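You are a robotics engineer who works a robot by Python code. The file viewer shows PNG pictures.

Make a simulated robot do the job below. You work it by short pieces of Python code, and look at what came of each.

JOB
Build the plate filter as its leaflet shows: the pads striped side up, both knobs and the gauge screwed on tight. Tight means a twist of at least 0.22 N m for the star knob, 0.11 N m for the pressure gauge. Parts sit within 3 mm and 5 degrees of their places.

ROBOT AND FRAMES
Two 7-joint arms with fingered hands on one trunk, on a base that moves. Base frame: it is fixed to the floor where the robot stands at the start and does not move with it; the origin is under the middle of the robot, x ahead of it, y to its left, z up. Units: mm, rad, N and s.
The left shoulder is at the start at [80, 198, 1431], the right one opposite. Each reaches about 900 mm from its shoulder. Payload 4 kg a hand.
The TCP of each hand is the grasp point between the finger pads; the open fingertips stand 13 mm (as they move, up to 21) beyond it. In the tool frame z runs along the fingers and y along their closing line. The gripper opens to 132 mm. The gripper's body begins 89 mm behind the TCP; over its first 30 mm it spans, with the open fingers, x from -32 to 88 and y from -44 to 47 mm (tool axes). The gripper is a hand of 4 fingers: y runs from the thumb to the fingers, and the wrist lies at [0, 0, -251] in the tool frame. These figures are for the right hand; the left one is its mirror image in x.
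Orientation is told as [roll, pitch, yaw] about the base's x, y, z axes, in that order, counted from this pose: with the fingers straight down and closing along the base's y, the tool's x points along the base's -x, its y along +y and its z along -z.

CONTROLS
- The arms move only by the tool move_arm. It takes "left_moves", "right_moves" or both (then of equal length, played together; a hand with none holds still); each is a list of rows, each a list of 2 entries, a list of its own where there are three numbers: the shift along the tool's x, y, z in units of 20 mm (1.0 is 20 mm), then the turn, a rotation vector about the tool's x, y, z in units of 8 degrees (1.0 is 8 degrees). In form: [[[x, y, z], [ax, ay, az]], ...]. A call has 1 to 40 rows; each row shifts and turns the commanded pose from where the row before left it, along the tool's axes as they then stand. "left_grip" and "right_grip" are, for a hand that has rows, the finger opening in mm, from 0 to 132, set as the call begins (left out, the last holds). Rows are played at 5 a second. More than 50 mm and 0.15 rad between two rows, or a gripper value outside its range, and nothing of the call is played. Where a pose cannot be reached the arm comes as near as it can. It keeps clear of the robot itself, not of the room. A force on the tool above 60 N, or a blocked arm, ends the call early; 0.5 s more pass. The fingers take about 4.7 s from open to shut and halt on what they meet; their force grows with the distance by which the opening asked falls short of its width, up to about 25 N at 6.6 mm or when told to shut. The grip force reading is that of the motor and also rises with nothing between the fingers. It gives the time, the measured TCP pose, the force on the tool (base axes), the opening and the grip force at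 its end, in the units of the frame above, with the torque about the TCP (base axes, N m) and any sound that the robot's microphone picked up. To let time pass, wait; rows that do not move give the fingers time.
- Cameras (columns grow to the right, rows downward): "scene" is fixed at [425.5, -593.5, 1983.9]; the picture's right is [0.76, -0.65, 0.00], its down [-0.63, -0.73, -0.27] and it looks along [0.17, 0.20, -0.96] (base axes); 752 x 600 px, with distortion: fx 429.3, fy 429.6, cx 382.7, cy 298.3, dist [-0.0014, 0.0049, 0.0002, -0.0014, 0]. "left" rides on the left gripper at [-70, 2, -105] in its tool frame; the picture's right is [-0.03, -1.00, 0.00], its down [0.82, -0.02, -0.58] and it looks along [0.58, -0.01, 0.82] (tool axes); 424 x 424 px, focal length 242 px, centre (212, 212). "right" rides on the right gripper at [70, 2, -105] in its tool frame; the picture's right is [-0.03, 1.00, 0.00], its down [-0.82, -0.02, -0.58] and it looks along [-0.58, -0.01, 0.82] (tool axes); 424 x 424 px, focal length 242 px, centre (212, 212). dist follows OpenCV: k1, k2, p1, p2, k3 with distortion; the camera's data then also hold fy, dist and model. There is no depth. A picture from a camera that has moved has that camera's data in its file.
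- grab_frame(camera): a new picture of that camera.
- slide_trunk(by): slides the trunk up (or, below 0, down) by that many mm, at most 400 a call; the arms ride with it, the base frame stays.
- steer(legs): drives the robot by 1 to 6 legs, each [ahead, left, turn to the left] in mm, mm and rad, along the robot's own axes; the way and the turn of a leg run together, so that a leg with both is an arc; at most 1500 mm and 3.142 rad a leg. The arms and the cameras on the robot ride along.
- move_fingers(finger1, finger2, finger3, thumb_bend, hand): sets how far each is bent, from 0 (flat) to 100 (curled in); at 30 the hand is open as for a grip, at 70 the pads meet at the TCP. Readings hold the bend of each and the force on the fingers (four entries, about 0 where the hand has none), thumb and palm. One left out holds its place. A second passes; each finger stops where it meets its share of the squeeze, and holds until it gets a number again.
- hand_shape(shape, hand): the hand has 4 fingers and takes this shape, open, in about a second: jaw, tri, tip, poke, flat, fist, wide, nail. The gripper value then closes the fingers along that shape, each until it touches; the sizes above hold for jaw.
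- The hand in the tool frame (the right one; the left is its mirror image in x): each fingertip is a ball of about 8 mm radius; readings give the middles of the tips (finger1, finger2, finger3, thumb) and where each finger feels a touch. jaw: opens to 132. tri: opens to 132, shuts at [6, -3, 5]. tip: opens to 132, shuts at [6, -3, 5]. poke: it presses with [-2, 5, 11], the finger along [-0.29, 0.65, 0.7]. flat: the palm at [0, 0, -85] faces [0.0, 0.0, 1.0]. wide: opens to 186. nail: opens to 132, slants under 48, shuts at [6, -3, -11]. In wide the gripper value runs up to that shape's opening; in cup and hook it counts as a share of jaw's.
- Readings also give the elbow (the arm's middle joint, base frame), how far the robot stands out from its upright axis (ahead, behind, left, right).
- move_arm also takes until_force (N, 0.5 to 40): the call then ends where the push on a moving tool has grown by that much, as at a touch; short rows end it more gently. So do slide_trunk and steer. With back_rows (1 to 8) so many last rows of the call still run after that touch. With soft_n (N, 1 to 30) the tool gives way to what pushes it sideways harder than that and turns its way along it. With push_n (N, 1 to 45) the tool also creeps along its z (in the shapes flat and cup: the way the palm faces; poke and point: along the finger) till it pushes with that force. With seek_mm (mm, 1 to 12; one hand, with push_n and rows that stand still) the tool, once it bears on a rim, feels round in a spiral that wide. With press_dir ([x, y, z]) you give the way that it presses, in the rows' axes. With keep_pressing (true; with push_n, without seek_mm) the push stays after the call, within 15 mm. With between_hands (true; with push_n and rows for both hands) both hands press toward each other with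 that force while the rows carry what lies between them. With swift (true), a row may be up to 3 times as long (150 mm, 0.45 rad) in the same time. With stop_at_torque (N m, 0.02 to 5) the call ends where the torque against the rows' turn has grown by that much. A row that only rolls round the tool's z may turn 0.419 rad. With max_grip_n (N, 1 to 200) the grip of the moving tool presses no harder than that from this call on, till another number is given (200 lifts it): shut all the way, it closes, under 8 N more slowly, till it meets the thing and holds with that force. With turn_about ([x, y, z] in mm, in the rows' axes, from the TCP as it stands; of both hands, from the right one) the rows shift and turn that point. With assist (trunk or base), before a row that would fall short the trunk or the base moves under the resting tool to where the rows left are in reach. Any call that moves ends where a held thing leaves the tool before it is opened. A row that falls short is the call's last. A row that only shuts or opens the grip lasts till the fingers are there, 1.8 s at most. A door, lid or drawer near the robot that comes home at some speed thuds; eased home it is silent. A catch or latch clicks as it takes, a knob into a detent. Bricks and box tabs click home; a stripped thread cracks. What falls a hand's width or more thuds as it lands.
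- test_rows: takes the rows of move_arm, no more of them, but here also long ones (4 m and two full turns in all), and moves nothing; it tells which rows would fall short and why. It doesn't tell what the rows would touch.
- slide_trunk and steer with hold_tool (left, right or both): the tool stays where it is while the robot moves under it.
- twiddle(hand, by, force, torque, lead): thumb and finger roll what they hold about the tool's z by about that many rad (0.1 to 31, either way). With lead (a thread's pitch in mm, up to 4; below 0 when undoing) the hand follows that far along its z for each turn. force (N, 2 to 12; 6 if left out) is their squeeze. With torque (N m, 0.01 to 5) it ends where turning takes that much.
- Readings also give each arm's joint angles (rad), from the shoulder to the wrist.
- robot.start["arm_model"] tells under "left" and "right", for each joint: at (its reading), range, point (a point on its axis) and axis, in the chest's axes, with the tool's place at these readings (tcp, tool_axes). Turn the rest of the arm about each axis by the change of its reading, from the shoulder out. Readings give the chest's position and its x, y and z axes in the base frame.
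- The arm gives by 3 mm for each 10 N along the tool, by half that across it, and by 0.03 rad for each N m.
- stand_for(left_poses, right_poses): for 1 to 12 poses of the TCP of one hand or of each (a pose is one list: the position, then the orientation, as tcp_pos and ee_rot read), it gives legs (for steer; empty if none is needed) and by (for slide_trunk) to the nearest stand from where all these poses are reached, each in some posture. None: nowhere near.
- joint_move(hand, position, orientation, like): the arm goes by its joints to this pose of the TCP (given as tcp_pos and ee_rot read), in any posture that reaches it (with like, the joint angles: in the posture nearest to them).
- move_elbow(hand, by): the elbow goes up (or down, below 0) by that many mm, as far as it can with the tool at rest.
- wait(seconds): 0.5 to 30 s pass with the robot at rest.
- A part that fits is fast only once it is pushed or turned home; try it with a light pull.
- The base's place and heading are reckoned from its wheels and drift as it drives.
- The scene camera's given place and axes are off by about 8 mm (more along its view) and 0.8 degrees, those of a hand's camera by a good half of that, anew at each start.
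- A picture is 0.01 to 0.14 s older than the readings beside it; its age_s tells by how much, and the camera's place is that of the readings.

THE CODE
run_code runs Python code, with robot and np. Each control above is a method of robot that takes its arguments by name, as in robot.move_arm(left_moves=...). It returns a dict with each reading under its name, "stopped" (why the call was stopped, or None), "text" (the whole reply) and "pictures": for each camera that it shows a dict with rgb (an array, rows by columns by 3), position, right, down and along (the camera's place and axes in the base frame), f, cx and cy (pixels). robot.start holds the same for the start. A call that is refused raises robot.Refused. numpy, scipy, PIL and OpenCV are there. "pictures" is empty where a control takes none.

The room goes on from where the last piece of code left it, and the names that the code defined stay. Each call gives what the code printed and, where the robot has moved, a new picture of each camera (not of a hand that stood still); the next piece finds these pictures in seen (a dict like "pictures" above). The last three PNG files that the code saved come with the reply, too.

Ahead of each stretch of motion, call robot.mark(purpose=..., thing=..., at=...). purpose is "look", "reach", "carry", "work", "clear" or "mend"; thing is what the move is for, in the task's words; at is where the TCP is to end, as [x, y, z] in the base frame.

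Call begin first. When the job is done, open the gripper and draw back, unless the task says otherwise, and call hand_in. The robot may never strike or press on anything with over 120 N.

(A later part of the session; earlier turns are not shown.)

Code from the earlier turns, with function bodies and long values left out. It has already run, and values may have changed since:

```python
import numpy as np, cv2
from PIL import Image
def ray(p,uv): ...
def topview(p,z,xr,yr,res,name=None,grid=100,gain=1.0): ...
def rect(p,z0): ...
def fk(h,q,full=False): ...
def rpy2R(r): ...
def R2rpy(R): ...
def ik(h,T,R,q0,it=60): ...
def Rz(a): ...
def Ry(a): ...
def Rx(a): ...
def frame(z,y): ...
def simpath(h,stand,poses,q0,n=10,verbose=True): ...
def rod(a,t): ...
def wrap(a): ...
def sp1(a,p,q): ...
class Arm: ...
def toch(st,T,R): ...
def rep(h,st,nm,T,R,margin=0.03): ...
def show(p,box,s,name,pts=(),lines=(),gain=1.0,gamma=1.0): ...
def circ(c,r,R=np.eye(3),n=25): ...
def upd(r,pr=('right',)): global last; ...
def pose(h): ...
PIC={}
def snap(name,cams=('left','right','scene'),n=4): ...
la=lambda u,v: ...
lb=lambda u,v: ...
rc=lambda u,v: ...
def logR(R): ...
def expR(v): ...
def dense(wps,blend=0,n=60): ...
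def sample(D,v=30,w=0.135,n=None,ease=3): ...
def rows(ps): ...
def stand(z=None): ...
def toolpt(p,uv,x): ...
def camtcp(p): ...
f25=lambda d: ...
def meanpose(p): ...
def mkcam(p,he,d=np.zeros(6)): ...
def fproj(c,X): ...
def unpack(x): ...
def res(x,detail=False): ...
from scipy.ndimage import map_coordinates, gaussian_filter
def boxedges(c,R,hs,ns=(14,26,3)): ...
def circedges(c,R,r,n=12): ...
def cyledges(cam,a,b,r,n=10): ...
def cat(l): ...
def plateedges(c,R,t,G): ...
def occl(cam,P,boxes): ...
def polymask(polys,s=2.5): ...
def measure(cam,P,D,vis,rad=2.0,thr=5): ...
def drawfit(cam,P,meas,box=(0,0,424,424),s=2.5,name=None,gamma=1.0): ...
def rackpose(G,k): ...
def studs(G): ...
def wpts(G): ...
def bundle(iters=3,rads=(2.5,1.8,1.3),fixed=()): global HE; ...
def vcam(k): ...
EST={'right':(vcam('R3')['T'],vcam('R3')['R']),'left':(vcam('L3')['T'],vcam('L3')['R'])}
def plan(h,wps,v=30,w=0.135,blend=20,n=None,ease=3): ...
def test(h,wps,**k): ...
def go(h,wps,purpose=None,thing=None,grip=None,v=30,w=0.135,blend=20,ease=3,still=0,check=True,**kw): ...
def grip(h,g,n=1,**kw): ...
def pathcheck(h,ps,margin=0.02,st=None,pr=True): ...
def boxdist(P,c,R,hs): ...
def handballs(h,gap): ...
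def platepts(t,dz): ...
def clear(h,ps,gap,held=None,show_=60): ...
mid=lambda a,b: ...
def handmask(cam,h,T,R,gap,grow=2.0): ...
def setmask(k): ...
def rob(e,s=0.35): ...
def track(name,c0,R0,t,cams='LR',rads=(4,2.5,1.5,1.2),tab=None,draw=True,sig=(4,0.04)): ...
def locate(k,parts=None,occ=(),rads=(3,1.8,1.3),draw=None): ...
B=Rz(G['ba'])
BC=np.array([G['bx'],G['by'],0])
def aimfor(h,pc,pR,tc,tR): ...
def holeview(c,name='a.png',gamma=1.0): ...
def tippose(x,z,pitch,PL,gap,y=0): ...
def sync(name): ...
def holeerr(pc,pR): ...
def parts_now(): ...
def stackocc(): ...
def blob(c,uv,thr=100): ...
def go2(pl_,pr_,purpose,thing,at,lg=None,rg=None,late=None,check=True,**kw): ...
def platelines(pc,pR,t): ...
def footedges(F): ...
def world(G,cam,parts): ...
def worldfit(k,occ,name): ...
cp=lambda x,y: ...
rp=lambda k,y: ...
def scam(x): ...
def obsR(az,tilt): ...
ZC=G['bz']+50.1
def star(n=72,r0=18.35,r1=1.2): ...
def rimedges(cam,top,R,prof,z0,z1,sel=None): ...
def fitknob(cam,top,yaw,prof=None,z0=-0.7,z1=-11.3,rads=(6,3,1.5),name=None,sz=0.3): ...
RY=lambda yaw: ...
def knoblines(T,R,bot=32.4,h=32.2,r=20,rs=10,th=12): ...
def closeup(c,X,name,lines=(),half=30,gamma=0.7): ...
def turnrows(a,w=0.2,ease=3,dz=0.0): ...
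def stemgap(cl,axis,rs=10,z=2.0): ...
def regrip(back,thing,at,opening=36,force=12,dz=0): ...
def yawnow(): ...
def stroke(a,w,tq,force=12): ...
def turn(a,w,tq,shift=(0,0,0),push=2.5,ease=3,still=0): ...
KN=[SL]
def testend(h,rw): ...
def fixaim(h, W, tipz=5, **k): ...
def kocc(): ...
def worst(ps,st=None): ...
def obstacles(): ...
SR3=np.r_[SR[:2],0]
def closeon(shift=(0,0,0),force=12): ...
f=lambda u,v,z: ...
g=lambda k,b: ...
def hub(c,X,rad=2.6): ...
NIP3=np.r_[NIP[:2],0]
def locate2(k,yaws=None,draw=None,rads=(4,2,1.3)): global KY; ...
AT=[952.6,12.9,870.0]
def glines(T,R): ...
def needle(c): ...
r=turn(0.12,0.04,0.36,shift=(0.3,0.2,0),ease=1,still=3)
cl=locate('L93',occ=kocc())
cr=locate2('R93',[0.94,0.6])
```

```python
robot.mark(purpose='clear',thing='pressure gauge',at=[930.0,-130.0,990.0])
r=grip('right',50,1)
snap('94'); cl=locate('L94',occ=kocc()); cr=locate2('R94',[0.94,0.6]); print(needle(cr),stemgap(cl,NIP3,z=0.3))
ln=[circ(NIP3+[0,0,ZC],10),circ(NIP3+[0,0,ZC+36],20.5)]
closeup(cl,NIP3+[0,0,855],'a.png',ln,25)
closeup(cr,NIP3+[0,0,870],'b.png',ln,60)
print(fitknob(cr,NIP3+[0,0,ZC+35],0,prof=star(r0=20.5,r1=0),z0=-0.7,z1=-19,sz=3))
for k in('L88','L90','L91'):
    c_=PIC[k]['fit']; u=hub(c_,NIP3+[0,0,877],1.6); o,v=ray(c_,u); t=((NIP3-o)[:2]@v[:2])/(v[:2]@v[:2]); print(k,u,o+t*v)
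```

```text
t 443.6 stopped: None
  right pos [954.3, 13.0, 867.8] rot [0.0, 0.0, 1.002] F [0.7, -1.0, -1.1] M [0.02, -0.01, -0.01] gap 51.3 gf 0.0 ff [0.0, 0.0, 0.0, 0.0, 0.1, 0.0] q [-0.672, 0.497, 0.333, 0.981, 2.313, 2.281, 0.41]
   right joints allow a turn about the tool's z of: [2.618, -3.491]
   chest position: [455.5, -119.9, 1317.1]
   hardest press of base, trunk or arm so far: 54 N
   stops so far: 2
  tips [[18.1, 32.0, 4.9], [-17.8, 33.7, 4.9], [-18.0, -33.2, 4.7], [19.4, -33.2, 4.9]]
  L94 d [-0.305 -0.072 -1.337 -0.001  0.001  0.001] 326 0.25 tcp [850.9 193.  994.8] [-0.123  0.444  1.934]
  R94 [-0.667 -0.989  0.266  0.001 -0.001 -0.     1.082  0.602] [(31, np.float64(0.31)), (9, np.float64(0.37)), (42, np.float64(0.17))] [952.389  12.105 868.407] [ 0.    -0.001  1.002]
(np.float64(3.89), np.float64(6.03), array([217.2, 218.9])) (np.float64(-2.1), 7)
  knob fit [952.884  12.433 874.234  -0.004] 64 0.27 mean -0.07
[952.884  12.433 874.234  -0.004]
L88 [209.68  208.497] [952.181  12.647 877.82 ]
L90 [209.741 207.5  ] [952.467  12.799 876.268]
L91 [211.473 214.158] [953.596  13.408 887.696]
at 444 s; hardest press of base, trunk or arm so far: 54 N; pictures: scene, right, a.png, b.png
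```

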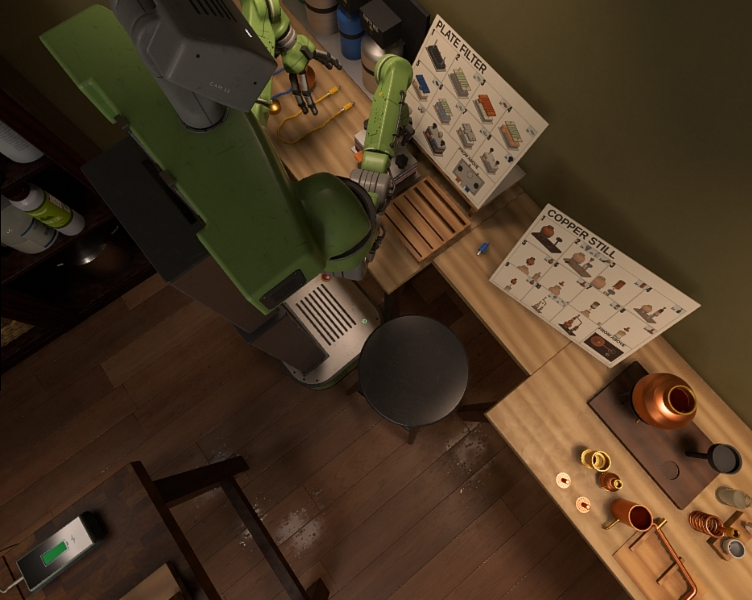

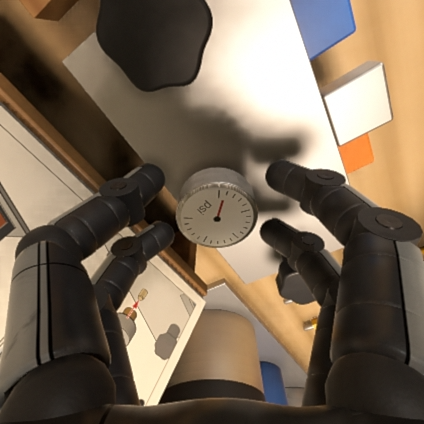

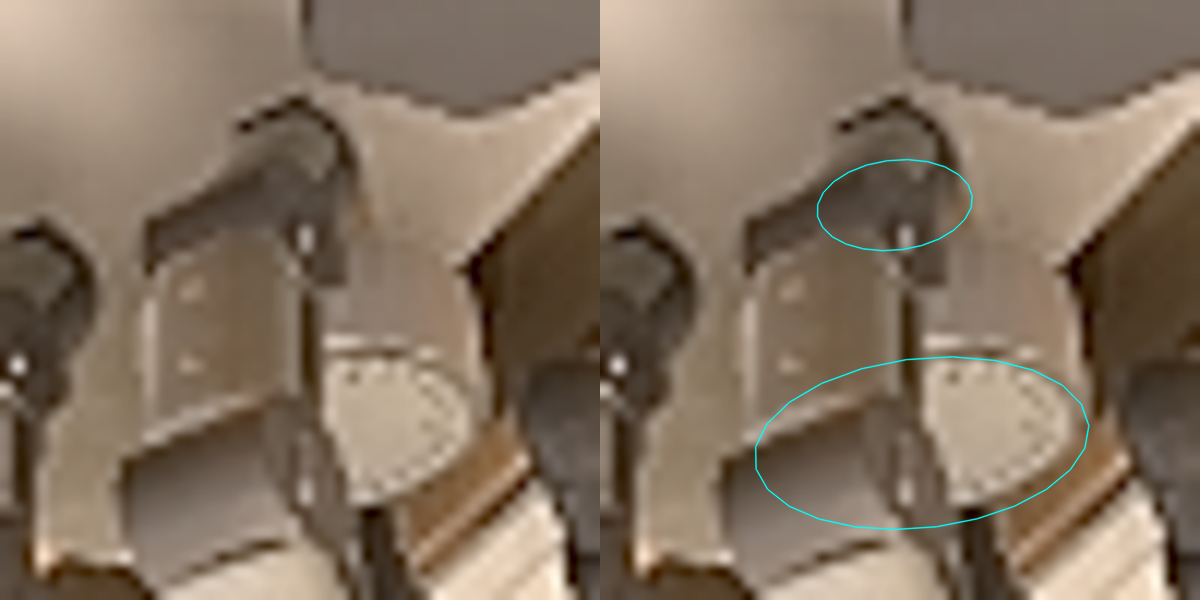

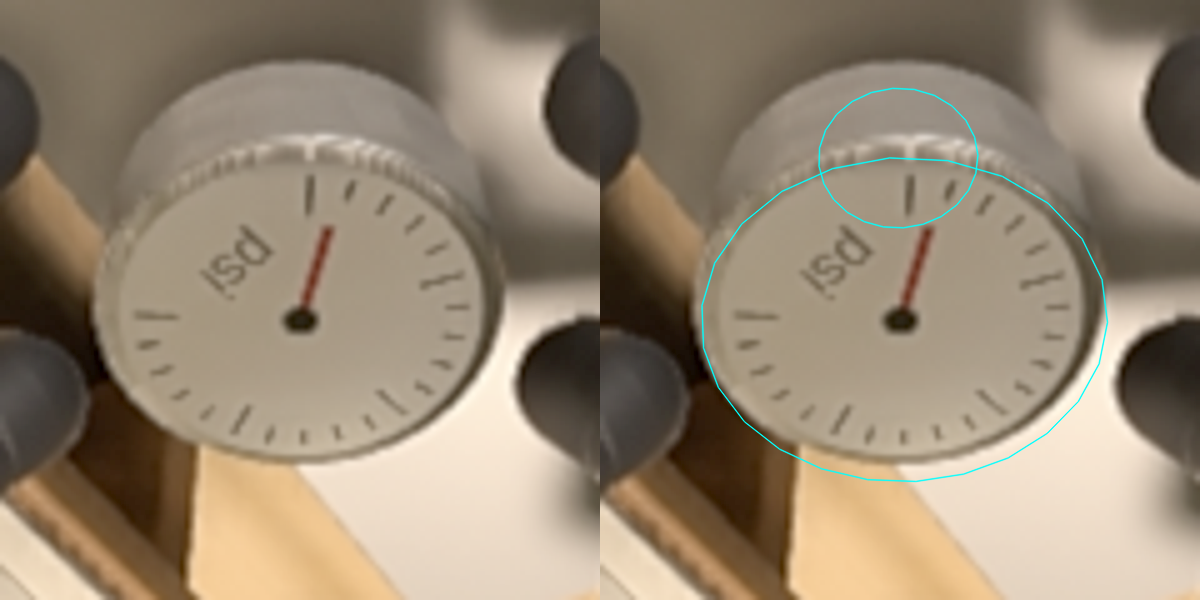

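```python
EST['right']=(cr['T'],cr['R'])
W=[(cr['T']+[0,0,75],cr['R']),(np.array([895,-140,985.]),RY(-0.3))]
ps=plan('right',W,v=28,blend=25); worst(ps[-3:])
W=[(cr['T']+[0,0,75],cr['R']),(np.array([915,-130,985.]),cr['R'])]
ps=plan('right',W,v=28,blend=25); worst(ps[-3:]); clear('right',ps,70)
r=go('right',W,'clear','pressure gauge',grip=110,v=28,blend=25)
snap('95'); cl=locate('L95',occ=kocc()); cr=locate('R95',occ=kocc()+[(NIP3+[0,0,ZC+17],B,(22,22,18))])
print(stemgap(cl,NIP3,z=0),stemgap(cl,KN[0],z=-1),stemgap(cr,SR3,z=0))
def crop(c,X,half,S=760):
    u=fproj(c,X)[0].astype(int); return np.array(Image.fromarray(np.clip(c['rgb'],0,255).astype(np.uint8)).crop((u[0]-half,u[1]-half,u[0]+half,u[1]+half)).resize((S,S),Image.LANCZOS).rotate(180))
X=np.r_[BC[:2],820]
Image.fromarray(np.hstack([crop(cl,X,95),crop(cr,X,95)])).save('a.png')
closeup(cl,NIP3+[0,0,855],'b.png',[circ(NIP3+[0,0,ZC],10),circ(NIP3+[0,0,ZC+34],20.5)],25)
```

```text
[ 902. -122.  980.] r 417 q1 -0.49 q2 -0.32 -0.23
   [ 897. -135.  984.] r 407 q1 -0.47 q2 -0.36 -0.3
   [ 895. -140.  985.] r 402 q1 -0.46 q2 -0.38 -0.32
   [ 920. -110.  979.] r 438 q1 -0.49 q2 -0.2 -0.11
   [ 917. -124.  983.] r 429 q1 -0.47 q2 -0.25 -0.17
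   [ 915. -130.  985.] r 425 q1 -0.46 q2 -0.27 -0.19
  clear ('hand', 'base') (np.float64(15.1), array([952.,  12., 868.]))
  clear ('hand', 'leaflet') (np.float64(49.6), array([952.,  12., 868.]))
  clear ('hand', 'studL') (np.float64(30.0), array([952.,  12., 868.]))
  clear ('hand', 'studR') (np.float64(51.1), array([952.,  12., 868.]))
  clear ('hand', 'ogtab') (np.float64(59.7), array([952.,  12., 868.]))
  clear ('hand', 'butab') (np.float64(51.9), array([952.,  12., 868.]))
  clear ('hand', 'knob0') (np.float64(10.4), array([952.,  12., 868.]))
  clear ('hand', 'knob1') (np.float64(28.5), array([952.,  12., 878.]))
  clear ('hand', 'nip') (np.float64(32.8), array([952.,  12., 868.]))
t 446.2 stopped: None
  right pos [914.6, -129.2, 986.5] rot [0.001, 0.001, 1.002] F [0.1, -0.2, -0.6] M [0.03, 0.0, 0.0] gap 109.6 gf 0.0 ff [0.0, 0.0, 0.0, 0.0, 0.1, 0.1] q [-0.464, -0.183, 1.382, 0.867, 1.827, 2.88, -0.283]
   right joints allow a turn about the tool's z of: [3.142, -2.967]
   chest position: [456.3, -120.3, 1316.5]
   hardest press of base, trunk or arm so far: 54 N
   stops so far: 2
  rows 11 reading - aim [-0.4  0.8  1.5] [-0.001  0.002 -0.   ]
  L95 d [-0.26  -0.053 -1.408 -0.001  0.001  0.001] 335 0.3 tcp [851.1 192.8 994.8] [-0.122  0.444  1.935]
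  R95 d [ 0.12  -0.668  0.395 -0.     0.001 -0.   ] 120 0.21 tcp [ 914.5 -129.6  986.1] [0.001 0.001 1.002]
(np.float64(0.31), 17) (np.float64(-1.26), 17) (np.float64(-2.13), 2)
at 446 s; hardest press of base, trunk or arm so far: 54 N; pictures: scene, right, a.png, b.png
```

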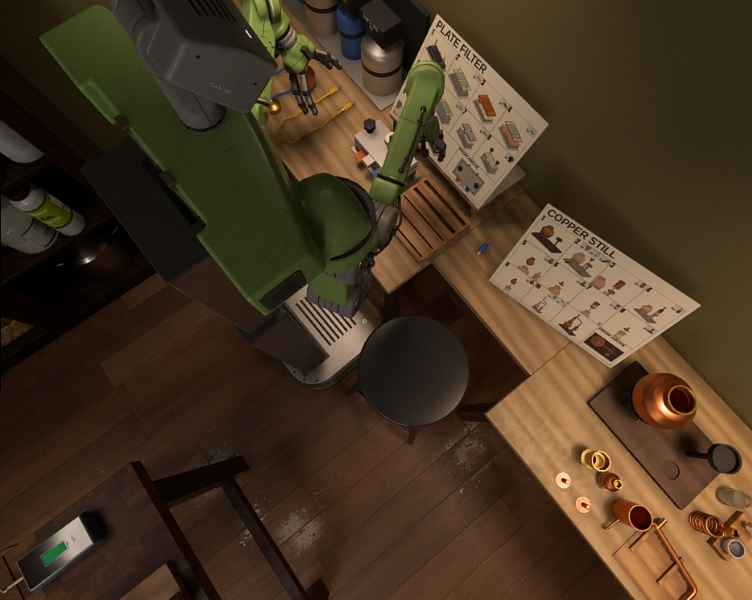

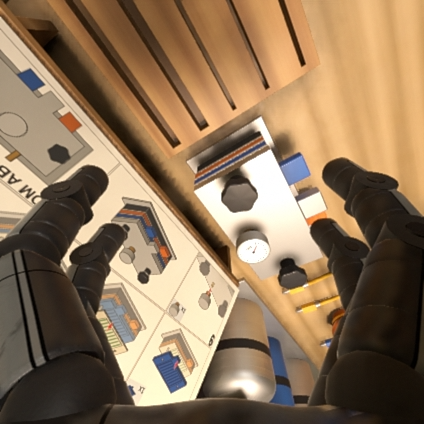

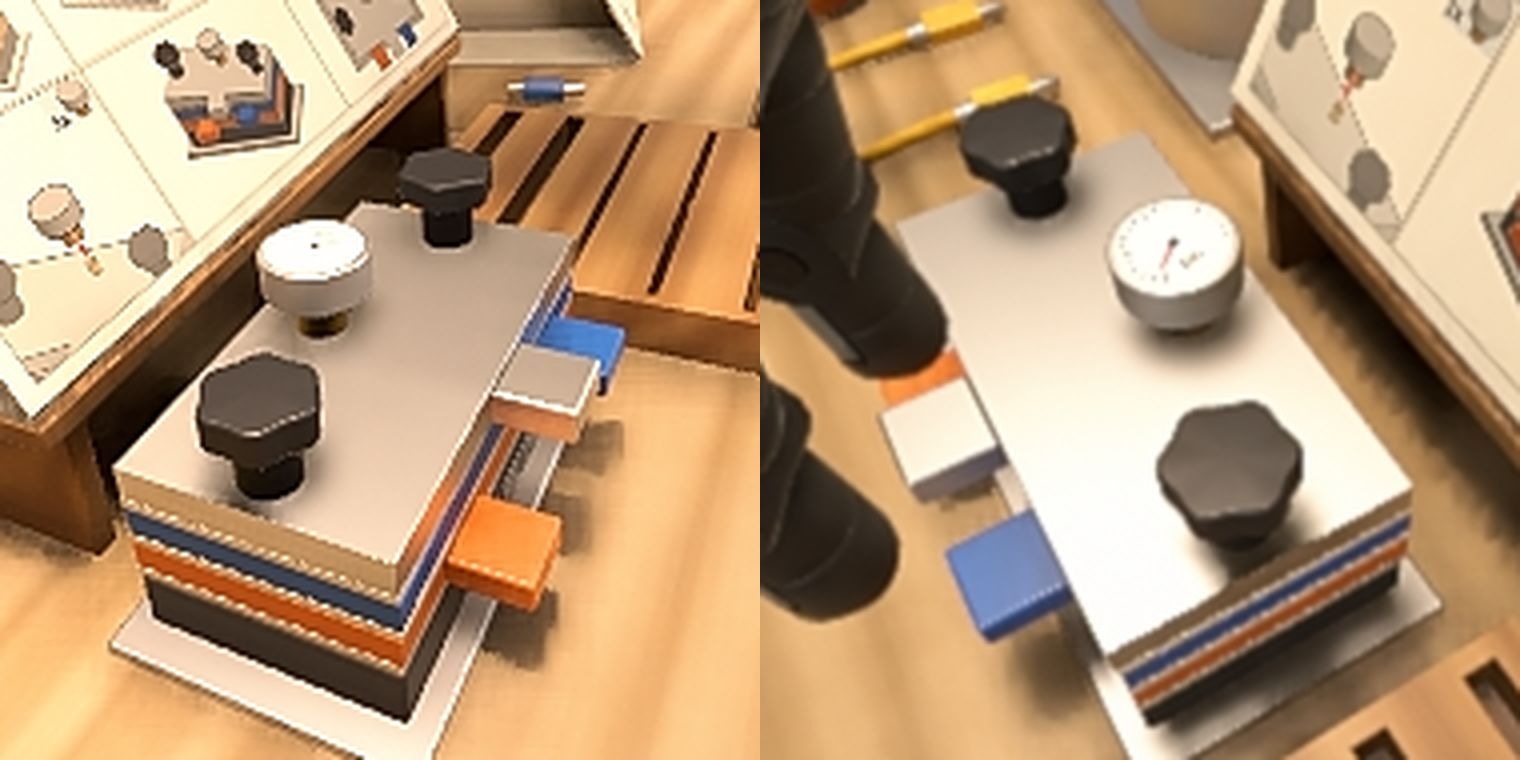

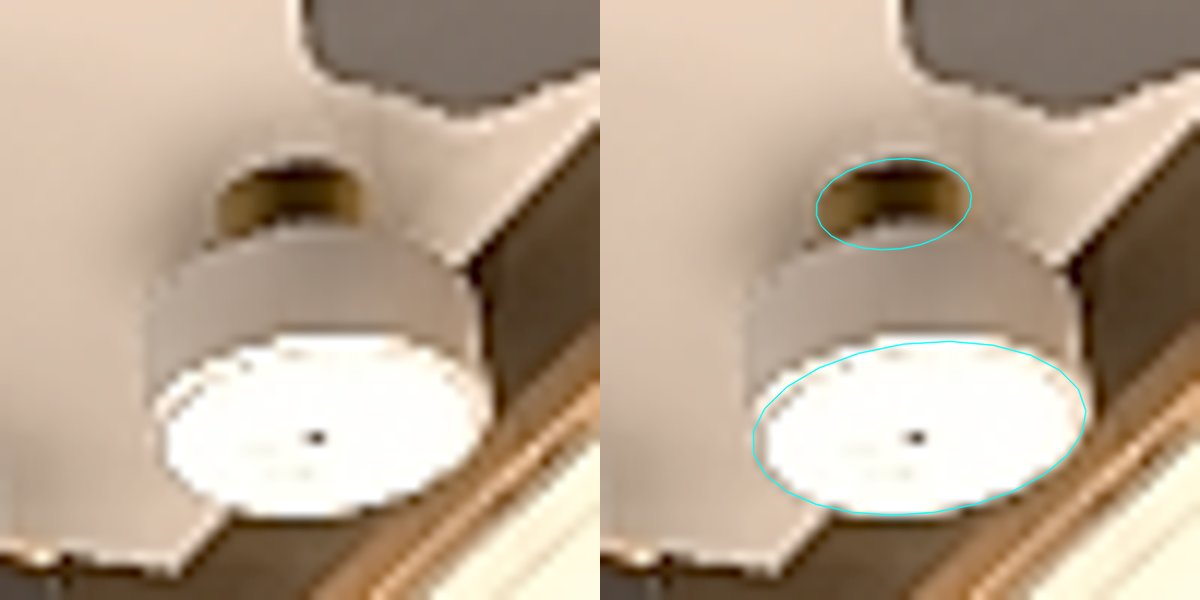

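```python
a=np.array(robot.start['pictures']['scene']['rgb']).astype(float); b=np.clip(PIC['S95']['rgb'],0,255)
d=np.abs(gaussian_filter(a,(0.8,0.8,0))-gaussian_filter(b,(0.8,0.8,0))*a[400:,500:].mean()/b[400:,500:].mean())*4
Image.fromarray(np.hstack([a,b]).astype(np.uint8)).save('a.png'); Image.fromarray(np.clip(d,0,255).astype(np.uint8)).resize((1128,900)).save('b.png')
```

```text
at 446 s; hardest press of base, trunk or arm so far: 54 N; pictures: a.png, b.png
```

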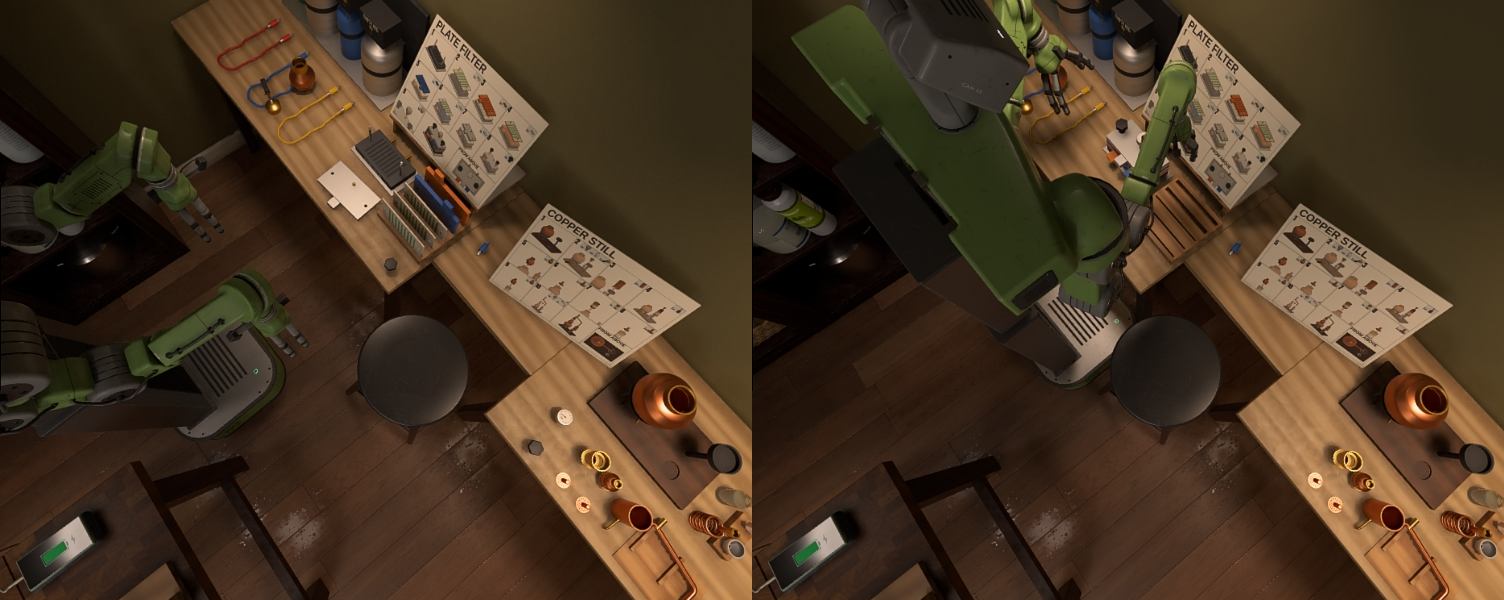

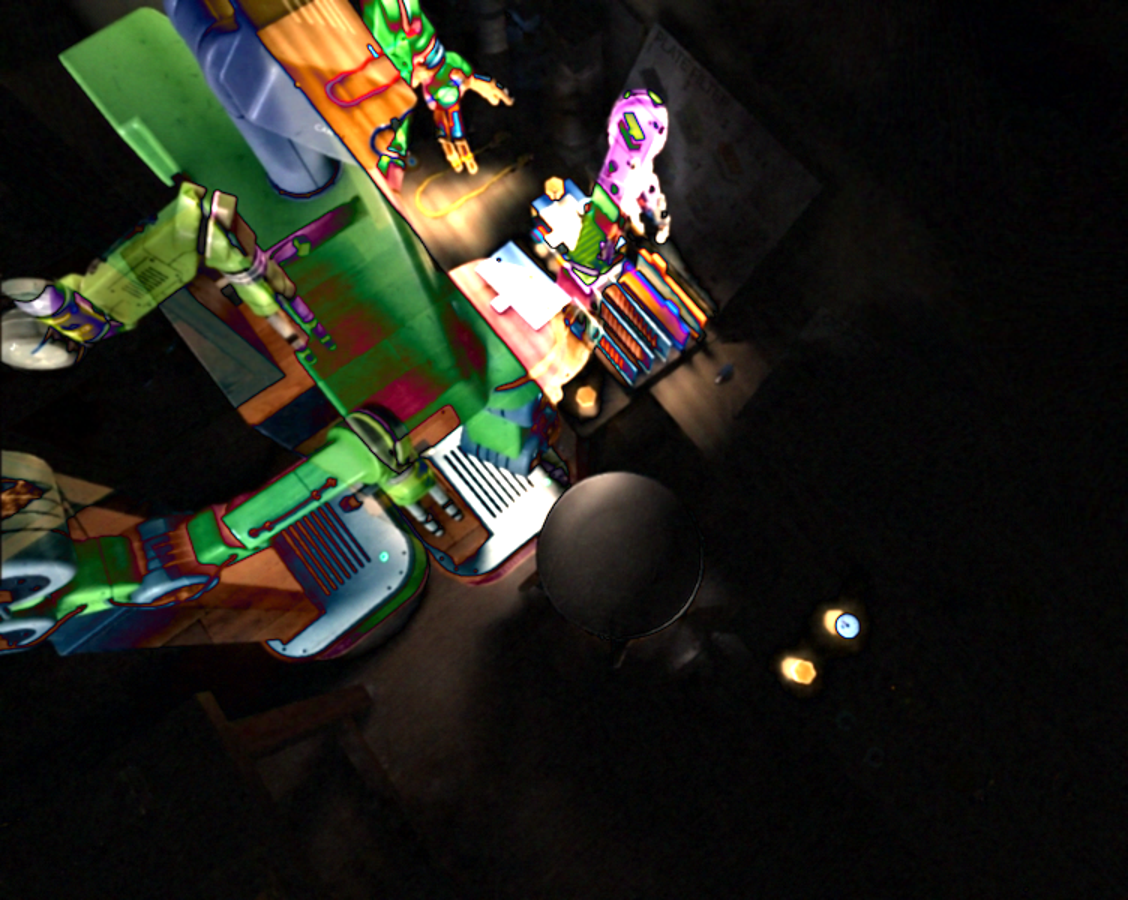

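Request:
hand_in()

```text
Handed in.
```

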